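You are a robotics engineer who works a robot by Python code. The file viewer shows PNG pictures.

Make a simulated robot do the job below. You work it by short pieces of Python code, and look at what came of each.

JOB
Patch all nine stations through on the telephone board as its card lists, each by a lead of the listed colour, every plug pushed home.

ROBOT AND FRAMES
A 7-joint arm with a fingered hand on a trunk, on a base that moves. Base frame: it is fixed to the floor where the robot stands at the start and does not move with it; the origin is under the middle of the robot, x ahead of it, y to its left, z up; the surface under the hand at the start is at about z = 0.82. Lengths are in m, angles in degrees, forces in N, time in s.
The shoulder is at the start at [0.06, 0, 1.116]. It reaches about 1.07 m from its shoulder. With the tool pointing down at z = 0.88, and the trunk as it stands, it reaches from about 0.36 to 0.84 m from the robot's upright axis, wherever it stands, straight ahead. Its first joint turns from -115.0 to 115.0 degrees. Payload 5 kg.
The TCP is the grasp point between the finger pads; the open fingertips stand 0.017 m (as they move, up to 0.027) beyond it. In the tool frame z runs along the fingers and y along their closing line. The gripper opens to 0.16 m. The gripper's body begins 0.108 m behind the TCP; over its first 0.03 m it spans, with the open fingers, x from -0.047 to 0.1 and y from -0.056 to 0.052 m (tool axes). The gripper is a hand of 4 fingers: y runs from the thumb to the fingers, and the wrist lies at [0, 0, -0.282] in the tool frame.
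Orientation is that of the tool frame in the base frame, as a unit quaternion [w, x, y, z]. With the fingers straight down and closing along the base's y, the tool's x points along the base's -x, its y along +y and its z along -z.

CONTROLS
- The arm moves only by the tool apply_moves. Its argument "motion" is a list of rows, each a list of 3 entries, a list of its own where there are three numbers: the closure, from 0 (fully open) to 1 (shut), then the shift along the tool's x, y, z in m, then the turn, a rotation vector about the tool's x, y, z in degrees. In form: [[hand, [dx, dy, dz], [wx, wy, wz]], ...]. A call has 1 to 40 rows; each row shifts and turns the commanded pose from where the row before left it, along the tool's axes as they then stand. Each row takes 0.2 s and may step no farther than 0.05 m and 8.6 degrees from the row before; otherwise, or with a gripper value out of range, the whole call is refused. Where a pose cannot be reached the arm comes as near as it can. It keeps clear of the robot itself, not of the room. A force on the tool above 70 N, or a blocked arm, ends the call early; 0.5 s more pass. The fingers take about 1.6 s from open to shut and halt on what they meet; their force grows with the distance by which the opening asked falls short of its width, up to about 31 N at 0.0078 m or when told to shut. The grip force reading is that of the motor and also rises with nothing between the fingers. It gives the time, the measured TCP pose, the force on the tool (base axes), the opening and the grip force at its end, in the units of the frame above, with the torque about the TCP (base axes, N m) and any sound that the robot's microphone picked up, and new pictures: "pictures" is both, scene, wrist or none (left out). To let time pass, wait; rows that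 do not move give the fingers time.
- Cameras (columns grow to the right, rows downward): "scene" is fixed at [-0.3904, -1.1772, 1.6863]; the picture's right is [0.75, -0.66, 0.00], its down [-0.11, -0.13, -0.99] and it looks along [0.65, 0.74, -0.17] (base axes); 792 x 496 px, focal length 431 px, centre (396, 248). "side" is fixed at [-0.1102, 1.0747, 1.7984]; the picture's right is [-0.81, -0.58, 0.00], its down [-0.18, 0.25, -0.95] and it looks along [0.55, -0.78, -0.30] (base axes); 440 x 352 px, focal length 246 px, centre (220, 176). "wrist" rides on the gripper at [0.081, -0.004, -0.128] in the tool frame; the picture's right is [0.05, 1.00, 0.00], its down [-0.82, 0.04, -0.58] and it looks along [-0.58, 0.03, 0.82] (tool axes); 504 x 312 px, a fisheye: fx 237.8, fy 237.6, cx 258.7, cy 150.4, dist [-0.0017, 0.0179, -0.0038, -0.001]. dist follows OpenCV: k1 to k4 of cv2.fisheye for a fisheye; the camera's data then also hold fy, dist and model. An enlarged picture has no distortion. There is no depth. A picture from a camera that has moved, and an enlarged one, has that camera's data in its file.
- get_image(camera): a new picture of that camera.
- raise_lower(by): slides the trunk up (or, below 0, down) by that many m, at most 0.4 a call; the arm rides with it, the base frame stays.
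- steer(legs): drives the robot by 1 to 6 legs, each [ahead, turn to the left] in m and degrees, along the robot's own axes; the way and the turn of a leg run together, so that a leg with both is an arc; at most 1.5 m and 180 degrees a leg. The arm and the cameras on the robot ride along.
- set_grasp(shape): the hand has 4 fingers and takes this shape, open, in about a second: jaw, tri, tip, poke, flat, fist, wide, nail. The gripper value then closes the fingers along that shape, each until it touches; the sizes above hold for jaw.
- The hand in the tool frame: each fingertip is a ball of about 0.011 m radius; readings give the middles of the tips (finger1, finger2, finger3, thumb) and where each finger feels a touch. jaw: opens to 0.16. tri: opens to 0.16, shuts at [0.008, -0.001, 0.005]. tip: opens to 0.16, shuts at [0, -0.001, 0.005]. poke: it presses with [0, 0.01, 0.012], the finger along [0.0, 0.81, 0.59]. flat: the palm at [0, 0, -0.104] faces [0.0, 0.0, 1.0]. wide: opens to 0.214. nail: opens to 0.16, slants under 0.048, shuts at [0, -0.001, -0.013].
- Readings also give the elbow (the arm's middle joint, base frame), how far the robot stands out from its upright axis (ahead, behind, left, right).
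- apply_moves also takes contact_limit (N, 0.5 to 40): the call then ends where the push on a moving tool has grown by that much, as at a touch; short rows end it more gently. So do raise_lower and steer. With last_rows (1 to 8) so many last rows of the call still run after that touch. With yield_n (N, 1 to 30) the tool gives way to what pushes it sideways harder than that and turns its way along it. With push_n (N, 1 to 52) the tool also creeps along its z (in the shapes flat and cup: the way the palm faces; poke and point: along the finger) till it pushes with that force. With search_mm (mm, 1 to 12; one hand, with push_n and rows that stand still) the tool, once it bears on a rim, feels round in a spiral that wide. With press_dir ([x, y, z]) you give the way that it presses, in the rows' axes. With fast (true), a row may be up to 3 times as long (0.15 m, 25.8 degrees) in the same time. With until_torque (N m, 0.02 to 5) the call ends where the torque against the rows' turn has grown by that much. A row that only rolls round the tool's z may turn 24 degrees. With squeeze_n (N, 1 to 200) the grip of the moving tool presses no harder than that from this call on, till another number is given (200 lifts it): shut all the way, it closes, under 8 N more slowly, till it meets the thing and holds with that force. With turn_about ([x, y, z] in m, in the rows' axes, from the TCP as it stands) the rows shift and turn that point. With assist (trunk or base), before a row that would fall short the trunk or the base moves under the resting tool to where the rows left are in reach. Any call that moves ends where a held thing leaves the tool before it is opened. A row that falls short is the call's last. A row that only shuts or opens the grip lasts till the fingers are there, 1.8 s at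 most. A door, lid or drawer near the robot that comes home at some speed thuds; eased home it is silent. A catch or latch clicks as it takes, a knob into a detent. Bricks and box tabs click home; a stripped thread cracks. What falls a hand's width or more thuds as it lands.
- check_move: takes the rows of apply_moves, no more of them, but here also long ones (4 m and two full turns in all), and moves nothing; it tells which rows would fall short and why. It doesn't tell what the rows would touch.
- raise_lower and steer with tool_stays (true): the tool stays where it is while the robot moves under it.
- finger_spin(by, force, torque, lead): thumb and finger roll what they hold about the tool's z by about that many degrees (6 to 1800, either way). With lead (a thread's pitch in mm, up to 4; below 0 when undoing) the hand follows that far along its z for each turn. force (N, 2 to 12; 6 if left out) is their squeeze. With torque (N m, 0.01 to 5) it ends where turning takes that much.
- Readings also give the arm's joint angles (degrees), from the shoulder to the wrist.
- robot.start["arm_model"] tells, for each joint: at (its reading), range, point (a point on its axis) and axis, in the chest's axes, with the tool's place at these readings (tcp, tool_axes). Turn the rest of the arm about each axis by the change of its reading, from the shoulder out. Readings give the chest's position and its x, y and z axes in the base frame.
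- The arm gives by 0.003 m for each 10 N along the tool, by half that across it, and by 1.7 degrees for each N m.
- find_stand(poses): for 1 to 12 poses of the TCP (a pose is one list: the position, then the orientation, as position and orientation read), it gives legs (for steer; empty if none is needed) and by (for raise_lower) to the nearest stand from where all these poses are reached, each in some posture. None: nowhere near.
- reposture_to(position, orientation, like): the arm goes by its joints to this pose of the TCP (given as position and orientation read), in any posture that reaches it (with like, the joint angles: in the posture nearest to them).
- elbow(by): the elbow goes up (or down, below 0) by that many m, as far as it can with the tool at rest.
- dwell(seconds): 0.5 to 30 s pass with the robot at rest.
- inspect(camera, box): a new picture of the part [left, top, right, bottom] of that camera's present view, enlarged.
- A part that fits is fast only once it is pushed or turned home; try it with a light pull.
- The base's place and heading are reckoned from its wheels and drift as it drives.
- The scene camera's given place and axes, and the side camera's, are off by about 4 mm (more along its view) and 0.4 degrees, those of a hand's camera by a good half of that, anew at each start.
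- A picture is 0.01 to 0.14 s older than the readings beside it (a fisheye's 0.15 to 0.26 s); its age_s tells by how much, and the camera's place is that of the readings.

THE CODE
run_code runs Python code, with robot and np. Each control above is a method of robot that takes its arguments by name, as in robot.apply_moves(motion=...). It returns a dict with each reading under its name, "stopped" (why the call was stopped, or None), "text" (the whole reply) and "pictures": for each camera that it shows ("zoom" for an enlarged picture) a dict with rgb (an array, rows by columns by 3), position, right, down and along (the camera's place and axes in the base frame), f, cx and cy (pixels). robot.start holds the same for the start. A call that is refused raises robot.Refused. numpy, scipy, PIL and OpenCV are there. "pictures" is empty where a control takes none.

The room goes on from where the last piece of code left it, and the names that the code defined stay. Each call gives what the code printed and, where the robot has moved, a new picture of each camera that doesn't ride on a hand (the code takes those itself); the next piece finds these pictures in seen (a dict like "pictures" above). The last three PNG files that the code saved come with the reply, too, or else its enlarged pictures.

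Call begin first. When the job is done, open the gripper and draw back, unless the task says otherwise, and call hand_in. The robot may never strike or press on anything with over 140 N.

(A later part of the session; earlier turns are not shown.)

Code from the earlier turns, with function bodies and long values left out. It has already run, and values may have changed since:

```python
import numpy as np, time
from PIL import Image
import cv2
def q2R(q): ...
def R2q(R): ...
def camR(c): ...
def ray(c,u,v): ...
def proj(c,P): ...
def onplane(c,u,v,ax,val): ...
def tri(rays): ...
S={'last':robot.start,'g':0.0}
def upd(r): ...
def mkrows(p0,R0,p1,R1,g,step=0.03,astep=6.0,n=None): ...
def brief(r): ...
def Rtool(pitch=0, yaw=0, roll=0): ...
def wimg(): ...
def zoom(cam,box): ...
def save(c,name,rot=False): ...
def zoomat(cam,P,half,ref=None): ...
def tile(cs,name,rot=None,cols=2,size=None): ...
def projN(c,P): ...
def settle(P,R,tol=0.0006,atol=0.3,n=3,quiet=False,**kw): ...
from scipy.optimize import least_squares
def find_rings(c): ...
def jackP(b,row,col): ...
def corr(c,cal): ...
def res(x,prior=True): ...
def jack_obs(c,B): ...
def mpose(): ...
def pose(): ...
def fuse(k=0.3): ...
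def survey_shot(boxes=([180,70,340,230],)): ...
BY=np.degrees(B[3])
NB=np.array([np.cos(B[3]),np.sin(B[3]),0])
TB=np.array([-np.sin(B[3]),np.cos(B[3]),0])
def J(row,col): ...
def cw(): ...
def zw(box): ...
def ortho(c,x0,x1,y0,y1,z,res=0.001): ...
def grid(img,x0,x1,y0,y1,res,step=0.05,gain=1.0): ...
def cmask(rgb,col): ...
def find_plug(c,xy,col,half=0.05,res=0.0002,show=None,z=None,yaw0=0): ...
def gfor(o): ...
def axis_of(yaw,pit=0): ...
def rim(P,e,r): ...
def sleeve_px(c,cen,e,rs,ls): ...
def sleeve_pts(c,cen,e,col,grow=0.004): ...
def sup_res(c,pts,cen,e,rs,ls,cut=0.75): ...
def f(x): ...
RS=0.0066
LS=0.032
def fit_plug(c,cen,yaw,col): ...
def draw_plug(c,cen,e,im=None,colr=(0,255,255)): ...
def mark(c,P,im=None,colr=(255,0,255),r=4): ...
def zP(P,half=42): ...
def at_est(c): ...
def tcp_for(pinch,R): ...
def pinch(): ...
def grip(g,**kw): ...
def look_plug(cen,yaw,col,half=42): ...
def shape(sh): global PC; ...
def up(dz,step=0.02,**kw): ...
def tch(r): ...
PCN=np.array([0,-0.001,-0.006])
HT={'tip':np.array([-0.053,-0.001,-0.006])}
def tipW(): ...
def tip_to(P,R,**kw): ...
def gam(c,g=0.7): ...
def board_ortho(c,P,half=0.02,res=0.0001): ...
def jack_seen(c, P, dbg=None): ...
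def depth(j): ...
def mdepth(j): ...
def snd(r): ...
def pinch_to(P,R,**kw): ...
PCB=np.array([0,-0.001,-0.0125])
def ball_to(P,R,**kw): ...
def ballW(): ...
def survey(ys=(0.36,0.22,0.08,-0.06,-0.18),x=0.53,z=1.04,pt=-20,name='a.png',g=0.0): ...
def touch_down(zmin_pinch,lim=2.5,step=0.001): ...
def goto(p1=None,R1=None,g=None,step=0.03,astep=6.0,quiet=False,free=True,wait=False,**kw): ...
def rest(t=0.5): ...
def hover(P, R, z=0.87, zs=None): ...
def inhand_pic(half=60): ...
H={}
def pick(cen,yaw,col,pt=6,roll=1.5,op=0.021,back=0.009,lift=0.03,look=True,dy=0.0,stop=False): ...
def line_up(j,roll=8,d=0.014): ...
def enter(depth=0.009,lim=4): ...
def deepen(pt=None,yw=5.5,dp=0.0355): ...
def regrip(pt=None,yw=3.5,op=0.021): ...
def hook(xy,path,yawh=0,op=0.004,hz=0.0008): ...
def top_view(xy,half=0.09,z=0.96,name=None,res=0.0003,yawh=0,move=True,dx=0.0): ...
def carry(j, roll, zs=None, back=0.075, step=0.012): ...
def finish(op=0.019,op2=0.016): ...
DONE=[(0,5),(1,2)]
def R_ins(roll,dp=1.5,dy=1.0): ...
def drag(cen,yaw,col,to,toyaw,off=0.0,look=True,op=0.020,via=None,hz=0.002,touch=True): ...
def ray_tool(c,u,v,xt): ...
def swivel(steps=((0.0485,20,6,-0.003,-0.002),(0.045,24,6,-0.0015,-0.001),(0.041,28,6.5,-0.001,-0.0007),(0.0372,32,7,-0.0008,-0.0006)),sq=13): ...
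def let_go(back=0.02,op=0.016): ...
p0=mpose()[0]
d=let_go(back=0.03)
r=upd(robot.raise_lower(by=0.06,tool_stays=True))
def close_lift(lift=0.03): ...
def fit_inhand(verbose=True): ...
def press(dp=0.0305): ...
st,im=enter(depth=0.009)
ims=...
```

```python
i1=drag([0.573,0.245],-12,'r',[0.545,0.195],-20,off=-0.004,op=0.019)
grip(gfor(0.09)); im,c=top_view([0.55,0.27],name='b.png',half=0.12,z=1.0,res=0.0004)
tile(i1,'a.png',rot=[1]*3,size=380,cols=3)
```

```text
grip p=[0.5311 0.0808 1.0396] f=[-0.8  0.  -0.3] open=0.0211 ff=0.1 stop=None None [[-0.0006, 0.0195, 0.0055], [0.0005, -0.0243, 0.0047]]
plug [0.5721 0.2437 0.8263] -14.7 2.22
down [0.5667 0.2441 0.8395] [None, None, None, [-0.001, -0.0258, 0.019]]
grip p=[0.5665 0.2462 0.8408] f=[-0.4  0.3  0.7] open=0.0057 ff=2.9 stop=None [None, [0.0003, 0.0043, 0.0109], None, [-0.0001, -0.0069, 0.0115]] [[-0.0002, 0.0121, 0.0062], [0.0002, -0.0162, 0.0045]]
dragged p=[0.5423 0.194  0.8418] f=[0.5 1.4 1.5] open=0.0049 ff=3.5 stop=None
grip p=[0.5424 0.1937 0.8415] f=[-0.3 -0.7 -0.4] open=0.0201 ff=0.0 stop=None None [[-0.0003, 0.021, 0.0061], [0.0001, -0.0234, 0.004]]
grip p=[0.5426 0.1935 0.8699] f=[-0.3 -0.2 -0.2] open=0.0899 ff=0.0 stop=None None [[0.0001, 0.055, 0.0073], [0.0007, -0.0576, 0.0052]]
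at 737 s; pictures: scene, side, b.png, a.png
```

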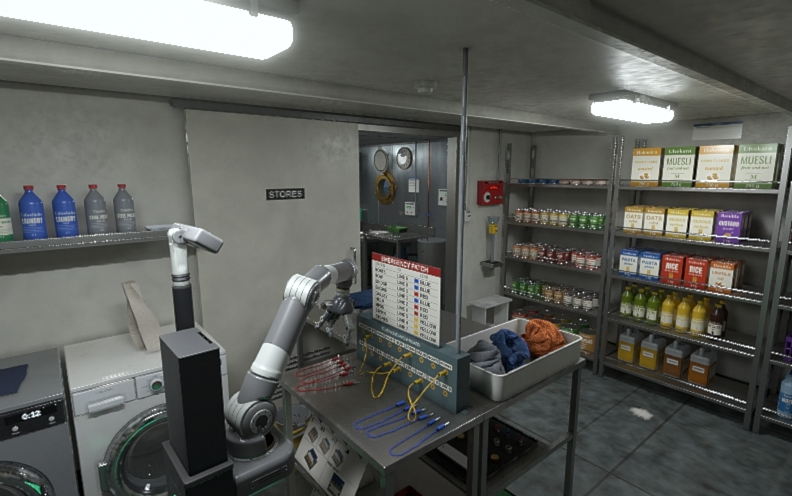

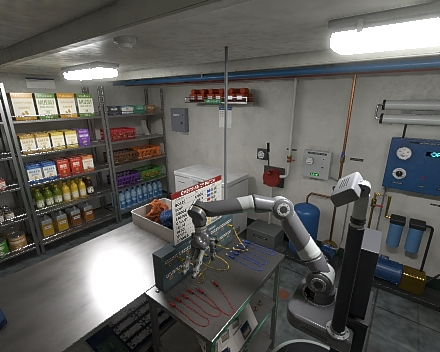

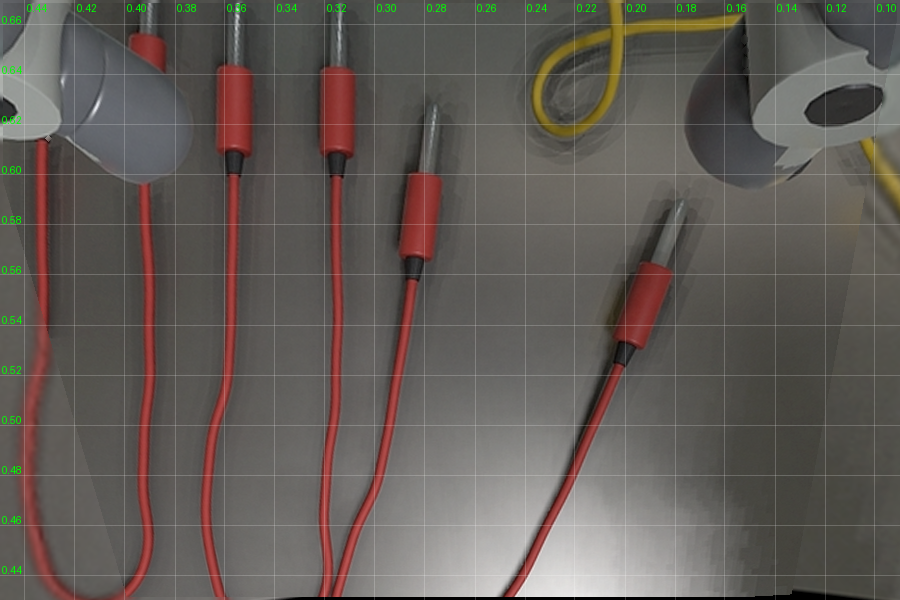

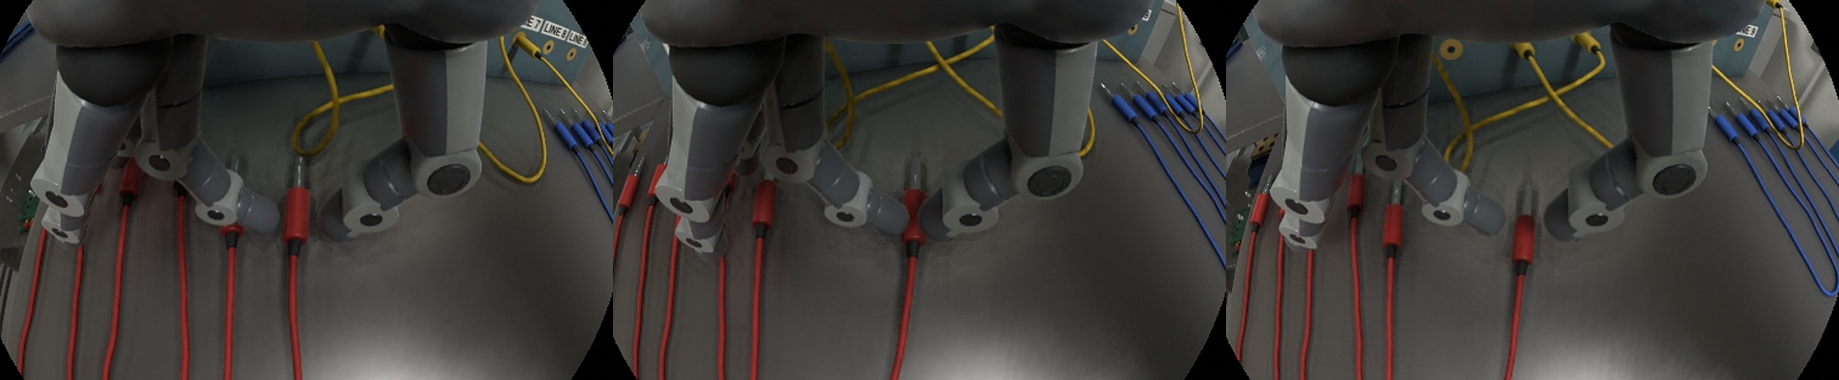

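```python
ims=pick([0.583,0.281],-7,'r',pt=8,roll=2.5,op=0.020)
tile(ims,'a.png',rot=[1]*4,size=400,cols=2)
if H['ok']:
    carry((0,2),0)
    ims=line_up((0,2),roll=0)
    tile(ims+[zoomat('scene',J(0,2)+[-0.05,0.0,0.02],40)],'b.png',rot=[1,1,1,0],size=480,cols=2)
```

```text
grip p=[0.5516 0.2701 1.0045] f=[ 0.  -0.7 -0.5] open=0.0208 ff=0.1 stop=None None [[0.0002, 0.0179, -0.0122], [-0.0003, -0.0251, -0.0144]]
plug [0.5827 0.2817 0.8263] -7.3 1.11
low look [0.2594 0.5105 0.    ] -0.1 0.8
down [0.5746 0.2838 0.8195] [0.3, -1.0, 2.6] [None, None, None, [0.0074, -0.017, -0.0022]]
grip p=[0.5746 0.2846 0.8193] f=[-0.2  2.2  3.2] open=0.0073 ff=5.1 stop=None [[0.0324, 0.1133, 0.0021], [0.0002, 0.0049, -0.0086], [-0.0318, 0.0989, 0.0018], [0.0003, -0.0077, -0.01]] [[-0.0002, 0.0138, -0.0121], [0.0, -0.0175, -0.0142]]
lifted p=[0.5747 0.2841 0.8491] f=[-0.1  0.2  0.2] open=0.0073 ff=4.9 stop=None [None, [-0.0001, 0.0044, -0.0086], None, [-0.0002, -0.0081, -0.01]]
grip p=[0.5748 0.2843 0.8486] f=[-1.   0.5 -0.4] open=0.0062 ff=18.2 stop=None [None, [0.0002, 0.0046, -0.0098], None, [-0.0006, -0.0079, -0.0101]] [[-0.0002, 0.0114, -0.0117], [0.0003, -0.0165, -0.0143]]
in hand: fwd 11.3 y -1.1 yaw -0.7 pitch 8.0 rms 0.9
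in hand: fwd 11.0 y -1.2 yaw -0.4 pitch 7.3 rms 0.7
jack seen [ 0.0006  0.0158 -0.2457] 11.24 89 p=[0.6596 0.2786 0.8719] f=[ 0.  -0.2 -0.9] open=0.0053 ff=18.7 stop=None [-7.6, 36.1, 28.8, 81.2, -44.2, 70.3, -67.4]
at 759 s; pictures: scene, side, a.png, b.png
```

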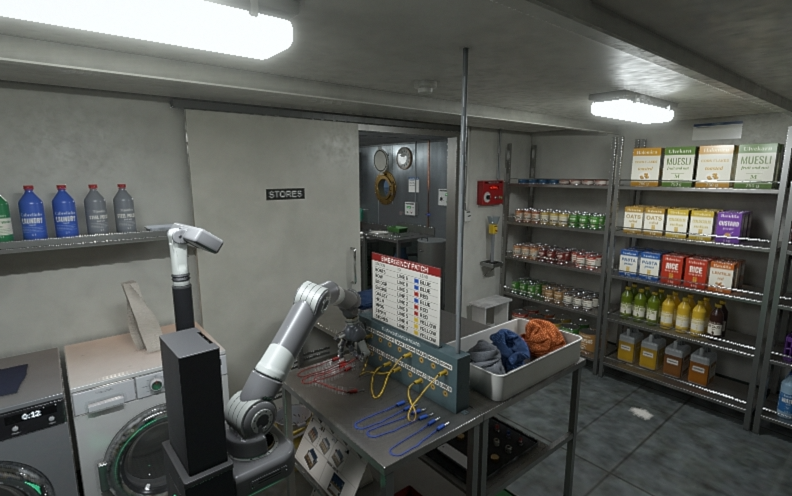

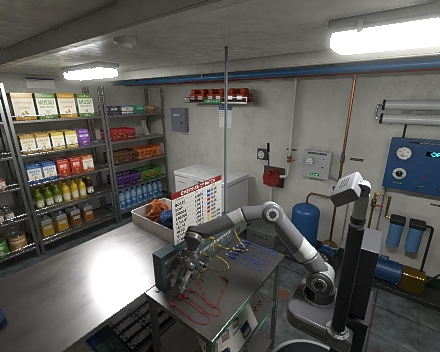

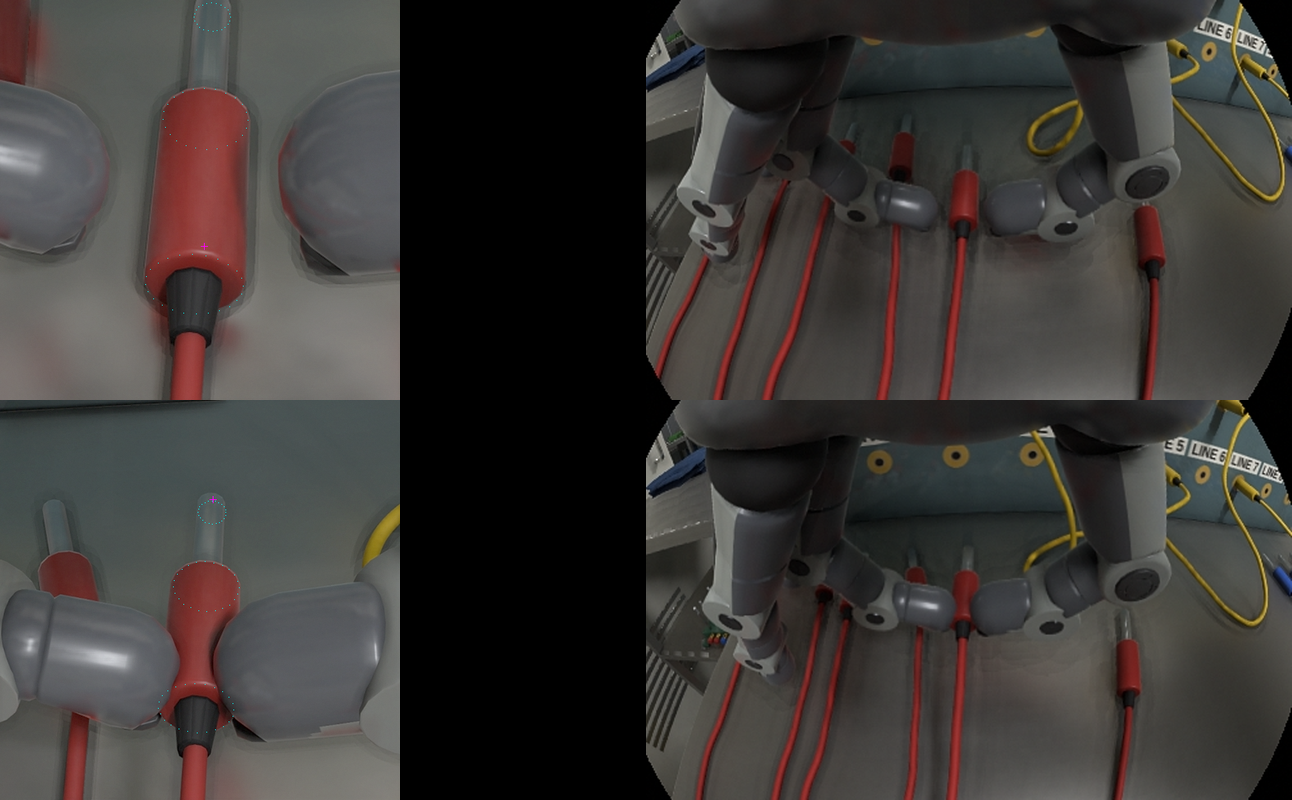

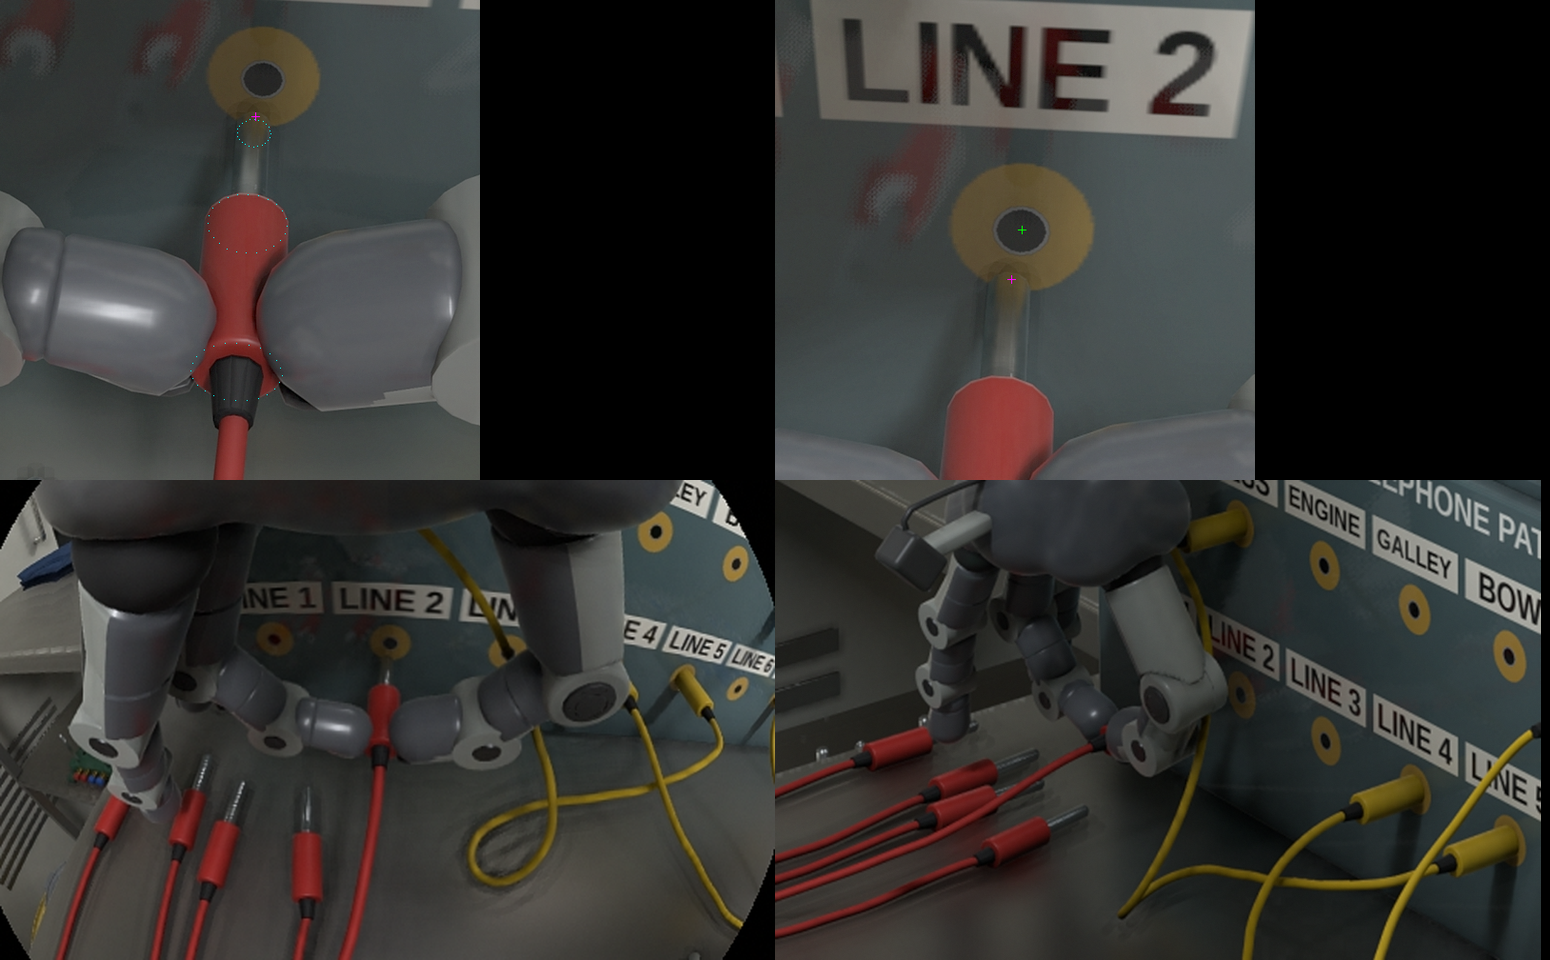

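```python
def finish(op=0.019,op2=0.016,pt1=None,pt2=None,yw2=3.5):
    st,a=deepen(pt=pt1,dp=0.026+H['fwd'])
    if H['dp']>0.034+H['fwd']: print('NOT DEEP ENOUGH'); return [a,cw()]
    b=regrip(op=op,pt=pt2,yw=yw2); n0=len(S.get('sounds',[]))
    c=press()
    if not any('snap' in ' '.join(s_[1]) for s_ in S.get('sounds',[])[n0:]): print('NO SNAP'); return [a,b,c,cw()]
    d=let_go(op=op2); DONE.append(H['j'])
    return [a,b,c,d]
st,im=enter(depth=0.009)
ims=[im]
if not st: ims+=finish(pt1=14,pt2=18,yw2=4.5)
tile(ims,'a.png',rot=[1]*5,size=380,cols=5)
if (0,2) in DONE:
    goto(pose()[0]+[-0.04,0,0.02],quiet=True,contact_limit=4)
    sv=survey(ys=(0.36,0.22,0.08),name='b.png')
```

```text
enter: stop False f [0.3, 0.0, 0.4] m [0.02, 0.0, -0.04] depth 9.1
deepen: stop False f [-5.9, -1.4, 0.8] m [0.02, 0.01, -0.14] dp 39.3 [None, [0.0003, 0.0055, -0.0108], None, [-0.0016, -0.008, -0.0085]]
grip p=[0.6932 0.2784 0.8706] f=[0.7 1.  0.3] open=0.0205 ff=0.0 stop=None None [[0.0004, 0.021, -0.0116], [-0.0001, -0.0226, -0.0139]]
  jack again [0.0204 0.5571 0.0135]
grip p=[0.6835 0.2795 0.8656] f=[-1.2 -1.5 -0.3] open=0.0026 ff=15.3 stop=None [None, [-0.0002, 0.0007, -0.0133], None, [-0.0051, -0.007, -0.0132]] [[0.0005, 0.0086, -0.0134], [0.0001, -0.0147, -0.0155]]
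   SOUND ['heard: snap']
press: stop False f [-21.8, -4.3, 0.7] m [0.01, -0.28, -0.22] ball dp 38.8 0.002 [None, [-0.0021, 0.0019, -0.0131], None, [-0.0061, -0.0079, -0.0118]] [(777.6, ['heard: snap'])]
grip p=[0.6967 0.2783 0.8677] f=[-0.9  0.   0.4] open=0.0185 ff=0.0 stop=None None [[-0.0003, 0.018, -0.0121], [0.0001, -0.024, -0.0145]]
clear p=[0.6643 0.2786 0.8964] f=[0.4 0.2 0.1] open=0.0173 ff=0.1 stop=None
at 794 s; pictures: scene, side, a.png, b.png
```

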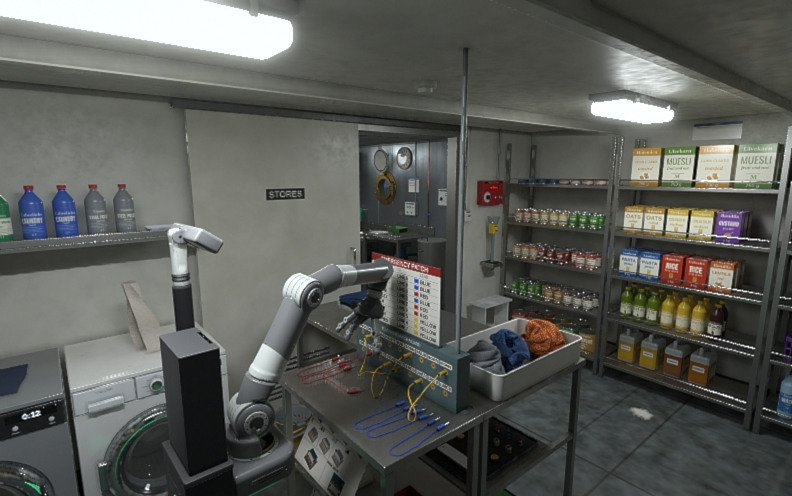

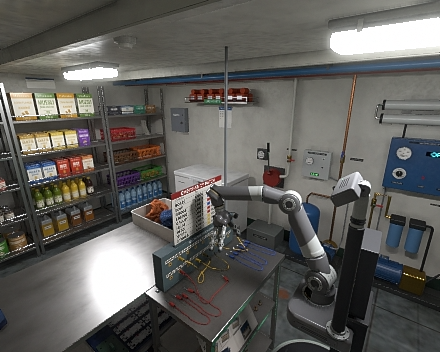

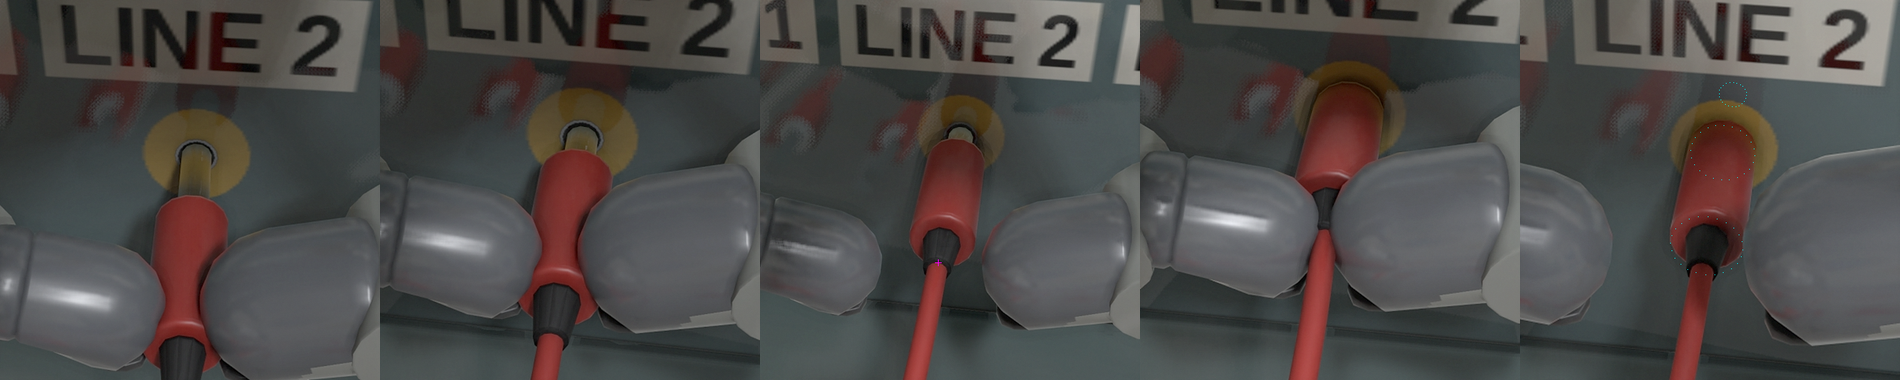

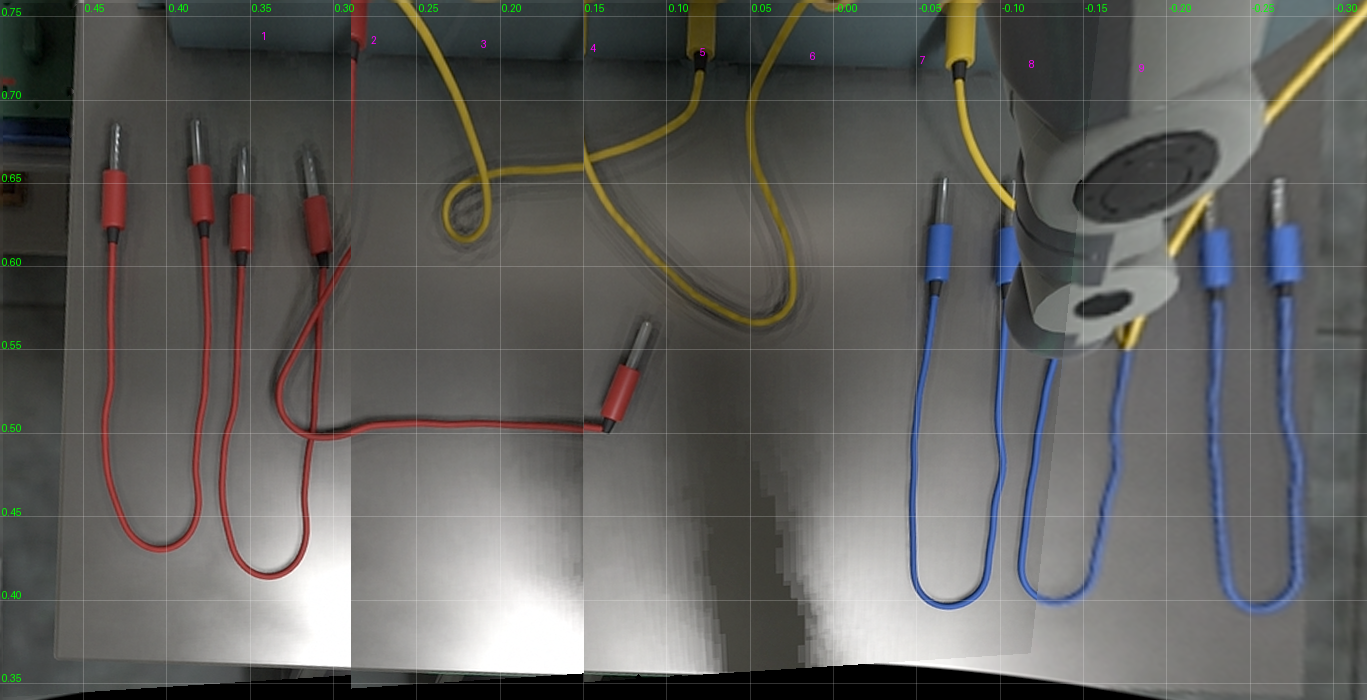

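```python
ims=pick([0.525,0.128],-20,'r',pt=8,roll=1,op=0.021)
tile(ims,'a.png',rot=[1]*4,size=400,cols=2)
if H['ok']:
    carry((1,4),8)
    ims=line_up((1,4),roll=8)
    if H['rms']<1.5:
        st,im=enter(depth=0.009); ims.append(im)
    tile(ims,'b.png',rot=[1]*4,size=480,cols=2)
```

```text
grip p=[0.5315 0.08   1.043 ] f=[0.2 0.4 0. ] open=0.0217 ff=0.1 stop=None None [[-0.0002, 0.021, -0.0122], [0.0001, -0.0247, -0.0139]]
plug [0.5254 0.1288 0.8263] -21.5 0.73
low look [-0.9837 -1.089   0.    ] -0.2 0.6
down [0.5182 0.1302 0.8188] [0.2, -0.2, 0.9] [None, [0.0061, 0.0144, -0.0006], None, [0.0079, -0.0151, -0.0019]]
grip p=[0.5184 0.1329 0.8194] f=[0.9 1.2 3. ] open=0.0087 ff=5.3 stop=None [[0.032, 0.1204, -0.0031], [0.0003, 0.0048, -0.0091], None, [-0.0005, -0.0078, -0.0106]] [[-0.0005, 0.013, -0.0124], [0.0, -0.0185, -0.0134]]
lifted p=[0.5172 0.1322 0.8488] f=[-0.9  0.2 -0.1] open=0.0076 ff=5.0 stop=None [None, [-0.0005, 0.0058, -0.0084], None, [-0.0002, -0.0089, -0.0106]]
grip p=[0.5176 0.1322 0.8484] f=[ 0.4  0.1 -0.4] open=0.0066 ff=18.0 stop=None [None, [-0.0003, 0.0049, -0.0093], None, [0.0, -0.0076, -0.0106]] [[-0.0001, 0.0119, -0.0127], [-0.0001, -0.0171, -0.0137]]
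in hand: fwd 7.8 y -1.3 yaw -0.1 pitch 8.8 rms 0.8
in hand: fwd 7.3 y -1.3 yaw -0.4 pitch 7.4 rms 0.8
jack seen [0.0126 0.344  0.2916] 11.22 89 p=[0.6605 0.1472 0.9566] f=[1.2 0.1 0.1] open=0.0059 ff=18.0 stop=None [8.5, 22.6, 26.0, 88.1, -24.8, 69.5, -90.7]
enter: stop False f [0.6, -0.1, 0.2] m [0.0, -0.01, 0.02] depth 8.9
at 826 s; pictures: scene, side, a.png, b.png
```

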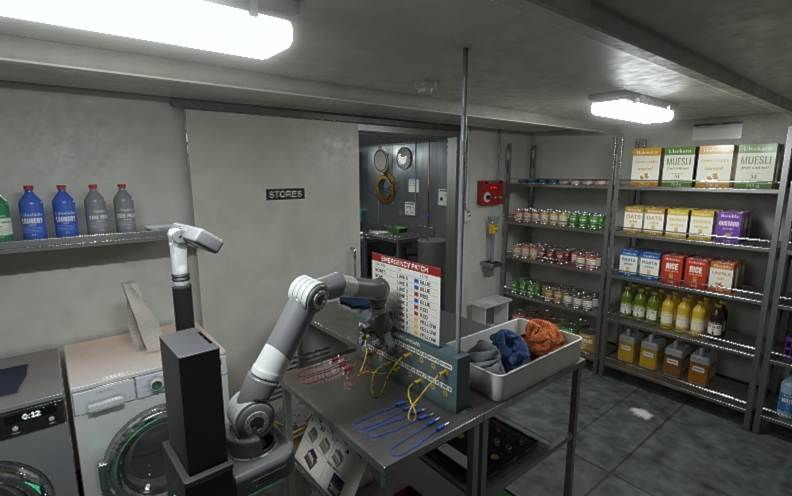

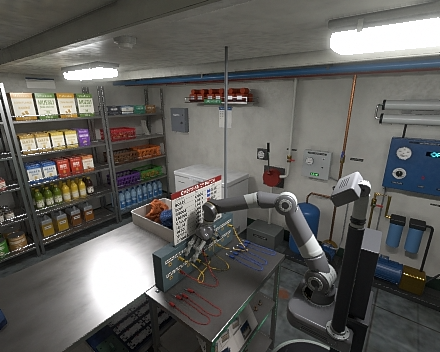

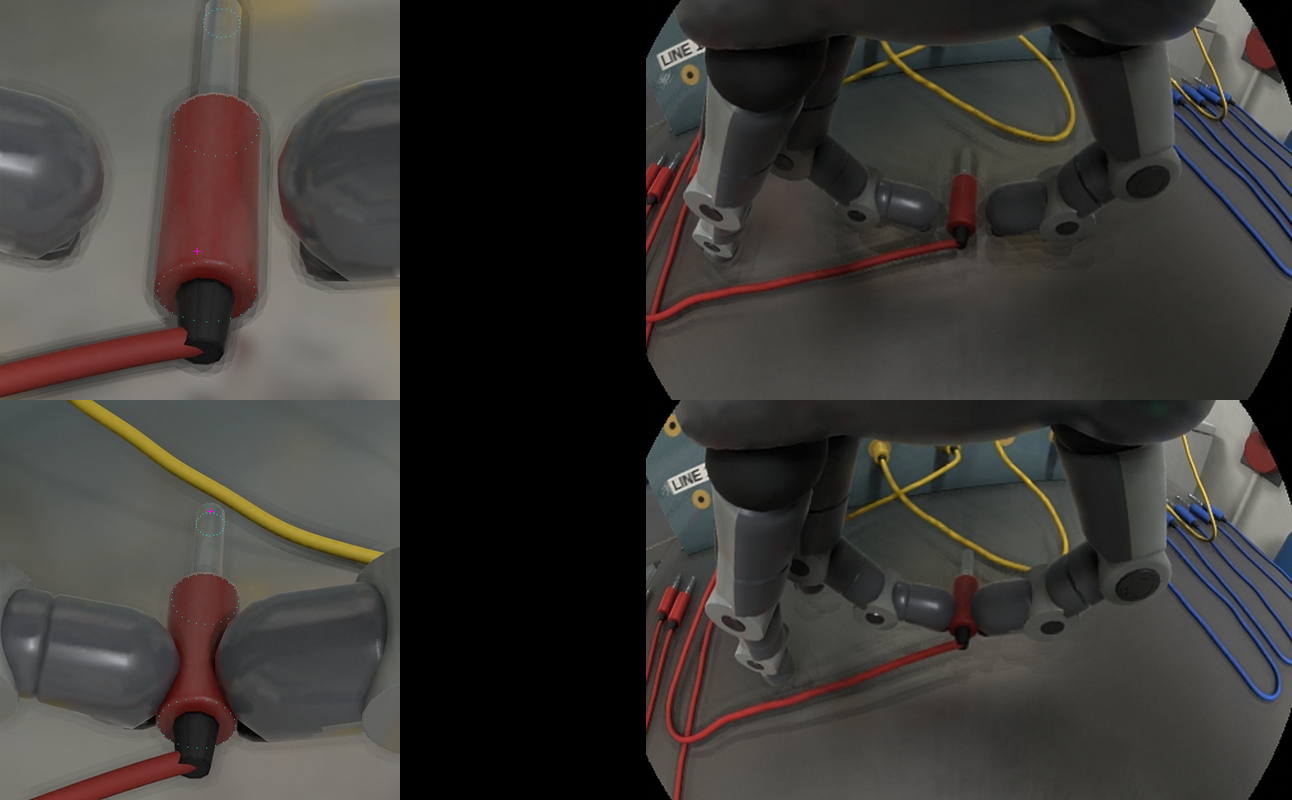

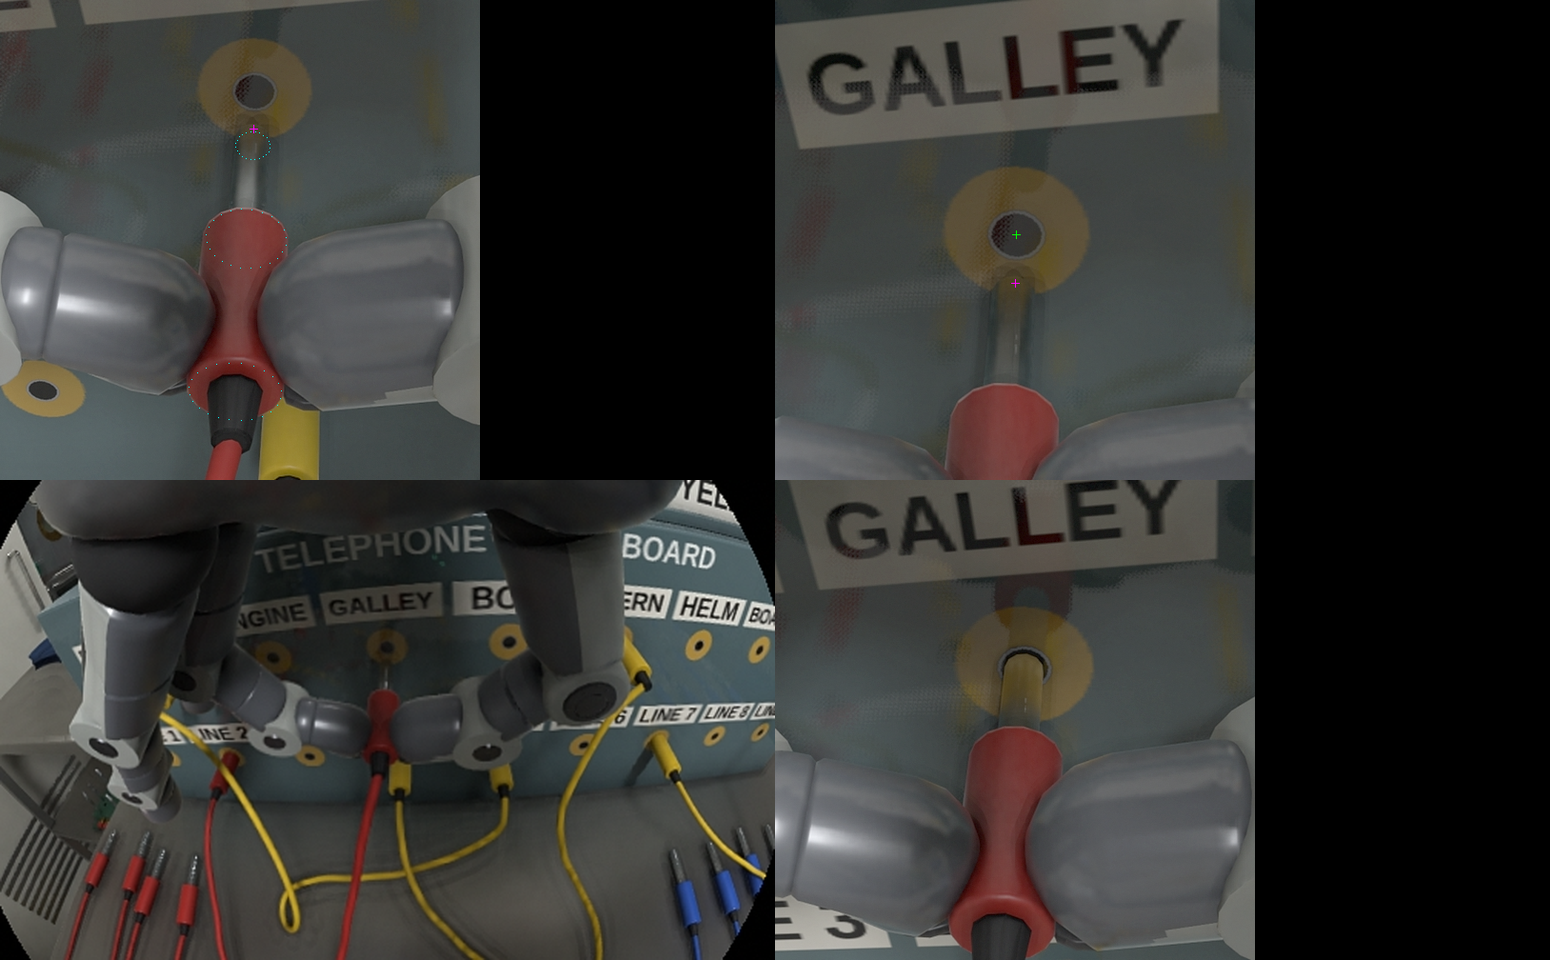

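```python
def finish(op=0.019,op2=0.016,pt1=None,pt2=None,yw2=3.5):
    st,a=deepen(pt=pt1,dp=max(0.0348,0.027+H['fwd']))
    if H['dp']>0.034+H['fwd']: print('NOT DEEP ENOUGH'); return [a,cw()]
    b=regrip(op=op,pt=pt2,yw=yw2); n0=len(S.get('sounds',[]))
    c=press()
    if not any('snap' in ' '.join(s_[1]) for s_ in S.get('sounds',[])[n0:]): print('NO SNAP'); return [a,b,c,cw()]
    d=let_go(op=op2); DONE.append(H['j'])
    return [a,b,c,d]
ims=finish()
tile(ims,'a.png',rot=[1]*5,size=380,cols=4)
if (1,4) in DONE:
    sv=survey(ys=(0.36,0.22,0.08),name='b.png')
```

```text
deepen: stop False f [-3.4, -1.0, -1.0] m [0.0, 0.0, -0.1] dp 35.7 [None, [0.0012, 0.0055, -0.0083], None, [-0.0018, -0.0077, -0.0075]]
grip p=[0.6919 0.1465 0.958 ] f=[-0.3  0.  -0.3] open=0.0204 ff=0.0 stop=None None [[-0.0001, 0.0213, -0.012], [-0.0003, -0.0233, -0.0141]]
  jack again [-0.0123 -0.3366  0.7974]
grip p=[0.6769 0.1497 0.952 ] f=[-1.2 -0.7 -0.3] open=0.0028 ff=10.4 stop=None [None, [-0.0011, 0.0004, -0.0132], None, [-0.0075, -0.0084, -0.0124]] [[0.0002, 0.0104, -0.0114], [0.0009, -0.0167, -0.0139]]
   SOUND ['heard: snap']
press: stop False f [-26.5, -2.9, -0.3] m [0.06, -0.32, -0.3] ball dp 37.8 0.0018 [None, [-0.0013, 0.0022, -0.0133], None, [-0.0055, -0.0077, -0.0132]] [(840.1, ['heard: snap'])]
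grip p=[0.6901 0.1478 0.9528] f=[0.6 0.4 0.1] open=0.0179 ff=0.0 stop=None None [[-0.0006, 0.019, -0.0125], [-0.0003, -0.0217, -0.0141]]
clear p=[0.6623 0.1465 0.9846] f=[-0.8 -0.1  0.9] open=0.0175 ff=0.1 stop=None
at 854 s; pictures: scene, side, a.png, b.png
```

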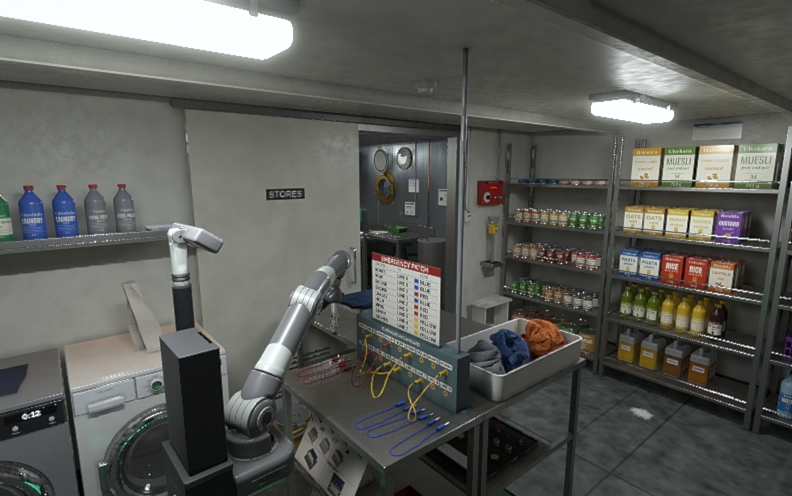

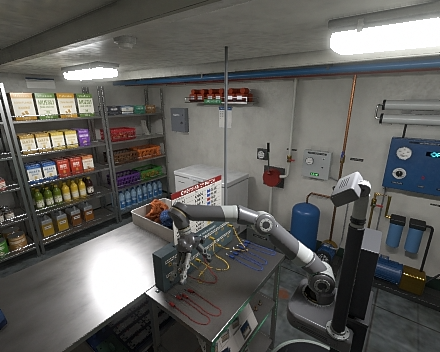

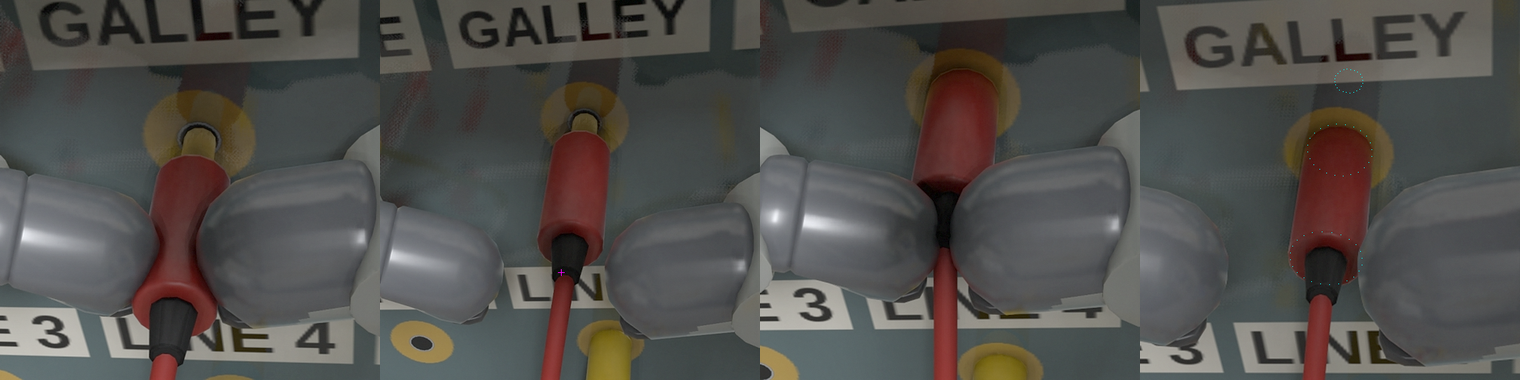

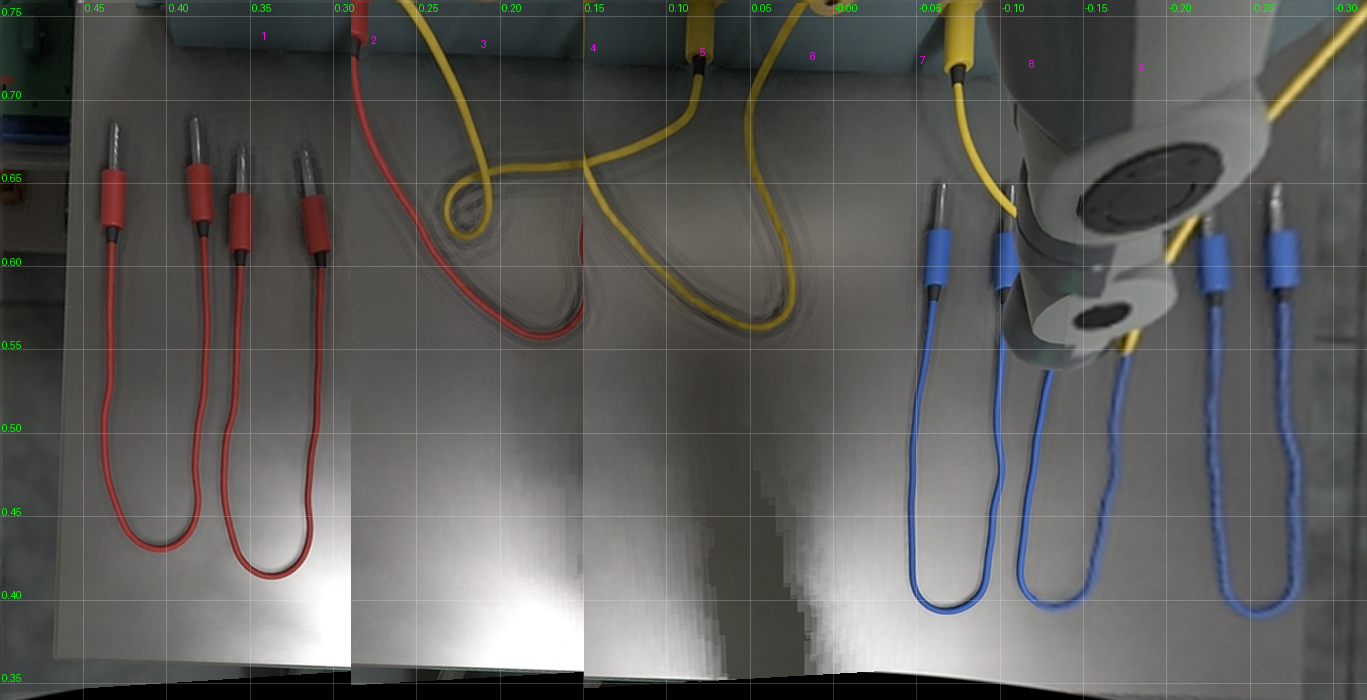

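```python
ims=hook([0.45,0.341],[[0.425,0.338],[0.352,0.305]])
grip(gfor(0.09))
im,c=top_view([0.54,0.32],name='b.png',z=1.0,half=0.13,res=0.0004)
tile(ims,'a.png',rot=[1]*3,size=380,cols=3)
```

```text
grip p=[0.5308 0.3586 1.0379] f=[ 0.   0.3 -0.5] open=0.0058 ff=0.1 stop=None None [[-0.0004, 0.0117, 0.0057], [0.0003, -0.0152, 0.0039]]
down [0.4469 0.3412 0.8379] [None, None, None, [-0.0036, -0.0168, 0.0185]]
p=[0.4237 0.3374 0.8399] f=[-0.8  0.2  0.2] open=0.0057 ff=0.0 stop=None
p=[0.3642 0.3111 0.8409] f=[-1.9  0.3  2.8] open=0.0050 ff=0.1 stop=stopped in row 16: the force on the tool changed by as much as was asked; the commanded pose now lies on the row's line, as far along as the tool got
grip p=[0.3703 0.3155 0.8787] f=[-0.1 -0.5  0.1] open=0.0908 ff=0.0 stop=None None [[0.0003, 0.0553, 0.0056], [0.0002, -0.0579, 0.0034]]
at 879 s; pictures: scene, side, b.png, a.png
```

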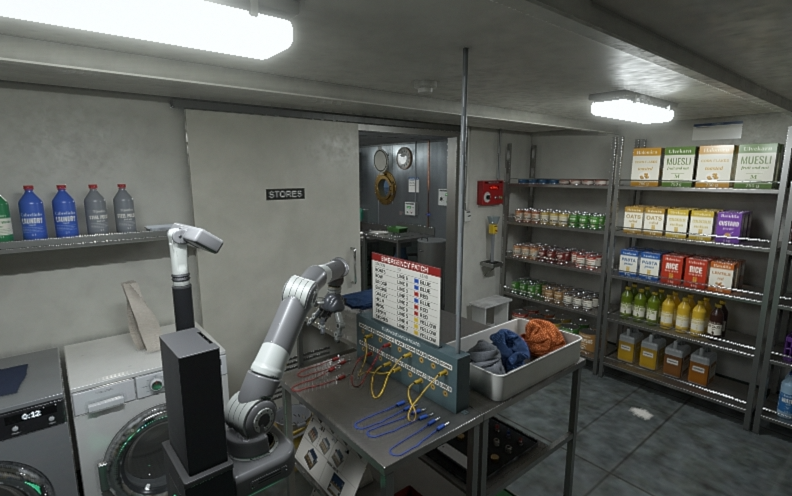

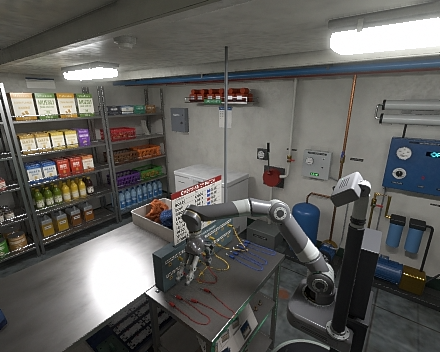

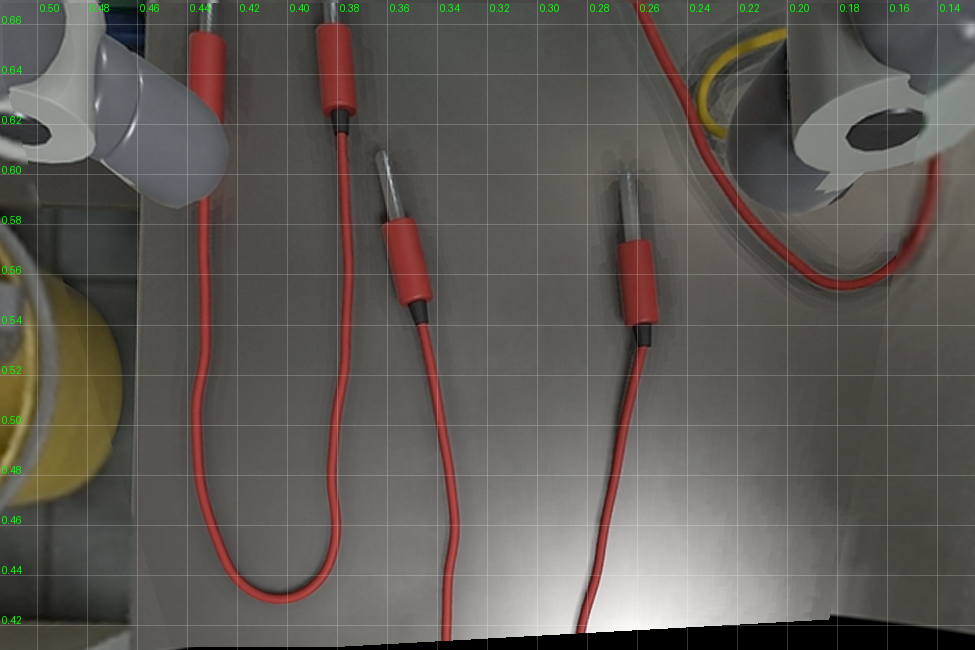

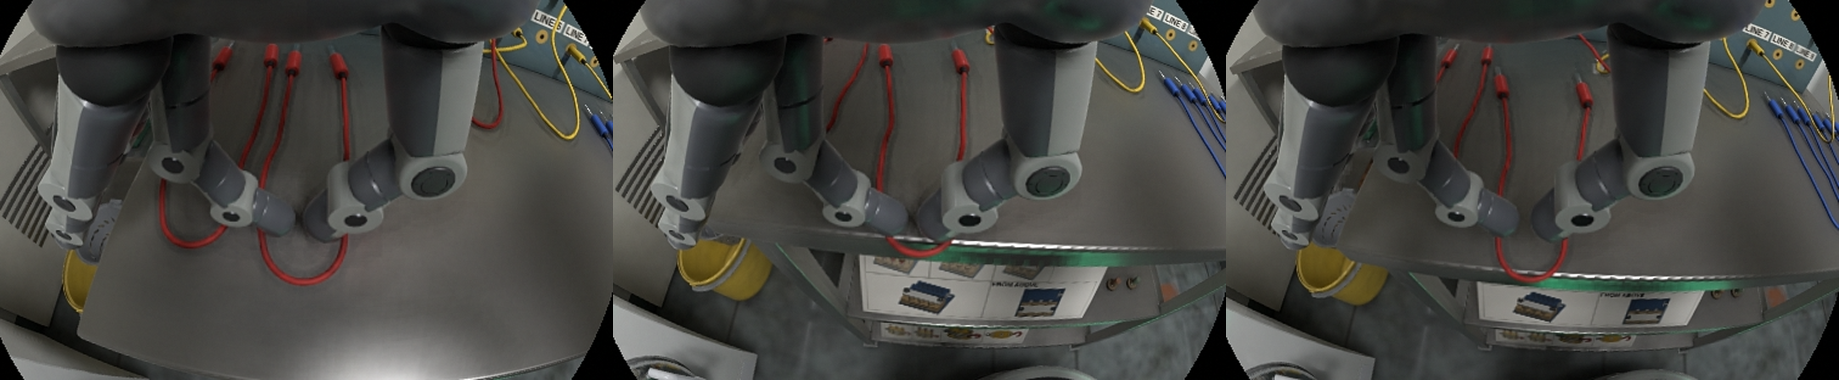

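```python
def line_up2(j,roll,pt=16,yw=6,side=0.0,d=0.014,zs=None):
    R=Rtool(pt,BY+yw,roll); H['roll']=roll; H['j']=j; P=J(*j); p=pinch()
    zs=max(P[2]+0.012,0.895) if zs is None else zs
    pinch_to(np.r_[p[:2],zs],pose()[1],step=0.012,quiet=True,contact_limit=6)
    r=tip_to(np.r_[(P-NB*0.11+TB*side)[:2],zs],R,step=0.012,quiet=True,contact_limit=6)
    if r['stopped']: print('carry',brief(r)); return [cw()]
    for q in (P-NB*0.022+TB*side,P-NB*d):
        r=tip_to(q,R,step=0.006,quiet=True,contact_limit=4)
        if r['stopped']: print('approach',brief(r),tch(r)); rest(); return [cw()]
    rest(); fuse(); r=tip_to(P-NB*d,R,step=0.012,wait=True,quiet=True)
    im0=fit_inhand()
    c=at_est(zP(tipW()+NB*0.007,42))
    try: Jq,rad,n=jack_seen(c,P)
    except Exception as ex: Jq,rad,n=P,0,0
    print('jack seen',(Jq-P)*1000,round(rad*1000,2),n,brief(r),r['joint angles'])
    if n<25 or abs(rad-0.0112)>0.0006: print('RING DOUBTFUL'); Jq=P
    H['T']=Jq.copy()
    im=mark(c,tipW(),Image.fromarray(gam(c)['rgb']).copy()); mark(c,Jq,im,(0,255,0))
    return [im0,im,cw()]
r=upd(robot.raise_lower(by=-0.04,tool_stays=True)); S['p'],S['R']=mpose()
ims=pick([0.565,0.352],13,'r',pt=9,roll=2,op=0.018,dy=-0.0007)
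tile(ims,'a.png',rot=[1]*4,size=400,cols=2)
if H['ok']:
    ims=line_up2((0,3),8,side=-0.025)
    tile(ims+[zoomat('side',J(0,3)+[-0.05,0.03,0.04],30)],'b.png',rot=[1]*len(ims)+[0],size=480,cols=2)
```

```text
grip p=[0.5423 0.3193 1.0071] f=[0.1 0.  0.1] open=0.0195 ff=0.0 stop=None None [[-0.0003, 0.0197, -0.0113], [0.0001, -0.0232, -0.0144]]
plug [0.5664 0.353  0.8263] 13.3 0.73
low look [1.1076 1.8333 0.    ] -0.6 1.0
down [0.5593 0.3515 0.8198] [0.1, -0.1, 1.2] [None, None, None, [0.0077, -0.0133, -0.002]]
grip p=[0.5585 0.3512 0.8206] f=[-0.6  1.6  4.5] open=0.0076 ff=5.1 stop=None [[0.0327, 0.1147, 0.001], [0.0012, 0.0059, -0.0093], [-0.0284, 0.1037, 0.0098], [-0.0003, -0.007, -0.0106]] [[0.0001, 0.0132, -0.0128], [-0.0001, -0.0169, -0.0141]]
lifted p=[0.5591 0.3495 0.8481] f=[0.3 0.8 0. ] open=0.0076 ff=5.1 stop=None [None, [0.0015, 0.0063, -0.0086], None, [-0.0002, -0.0068, -0.0105]]
grip p=[0.5591 0.3496 0.8483] f=[ 0.2 -0.4 -0.5] open=0.0067 ff=18.1 stop=None [None, [0.0004, 0.0044, -0.0104], None, [0.0005, -0.0071, -0.0118]] [[-0.0004, 0.0126, -0.0119], [0.0003, -0.0157, -0.0152]]
in hand: fwd 9.5 y -0.4 yaw 3.6 pitch -4.4 rms 4.5
in hand: fwd 9.0 y -0.9 yaw -0.3 pitch 9.0 rms 0.4
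jack seen [ 0.0431  1.1803 -0.0904] 11.22 90 p=[0.6617 0.208  0.8671] f=[ 0.3 -0.7 -0.8] open=0.0049 ff=17.4 stop=None [4.8, 24.8, 28.9, 94.6, -26.7, 54.0, -79.7]
at 915 s; pictures: scene, side, a.png, b.png
```

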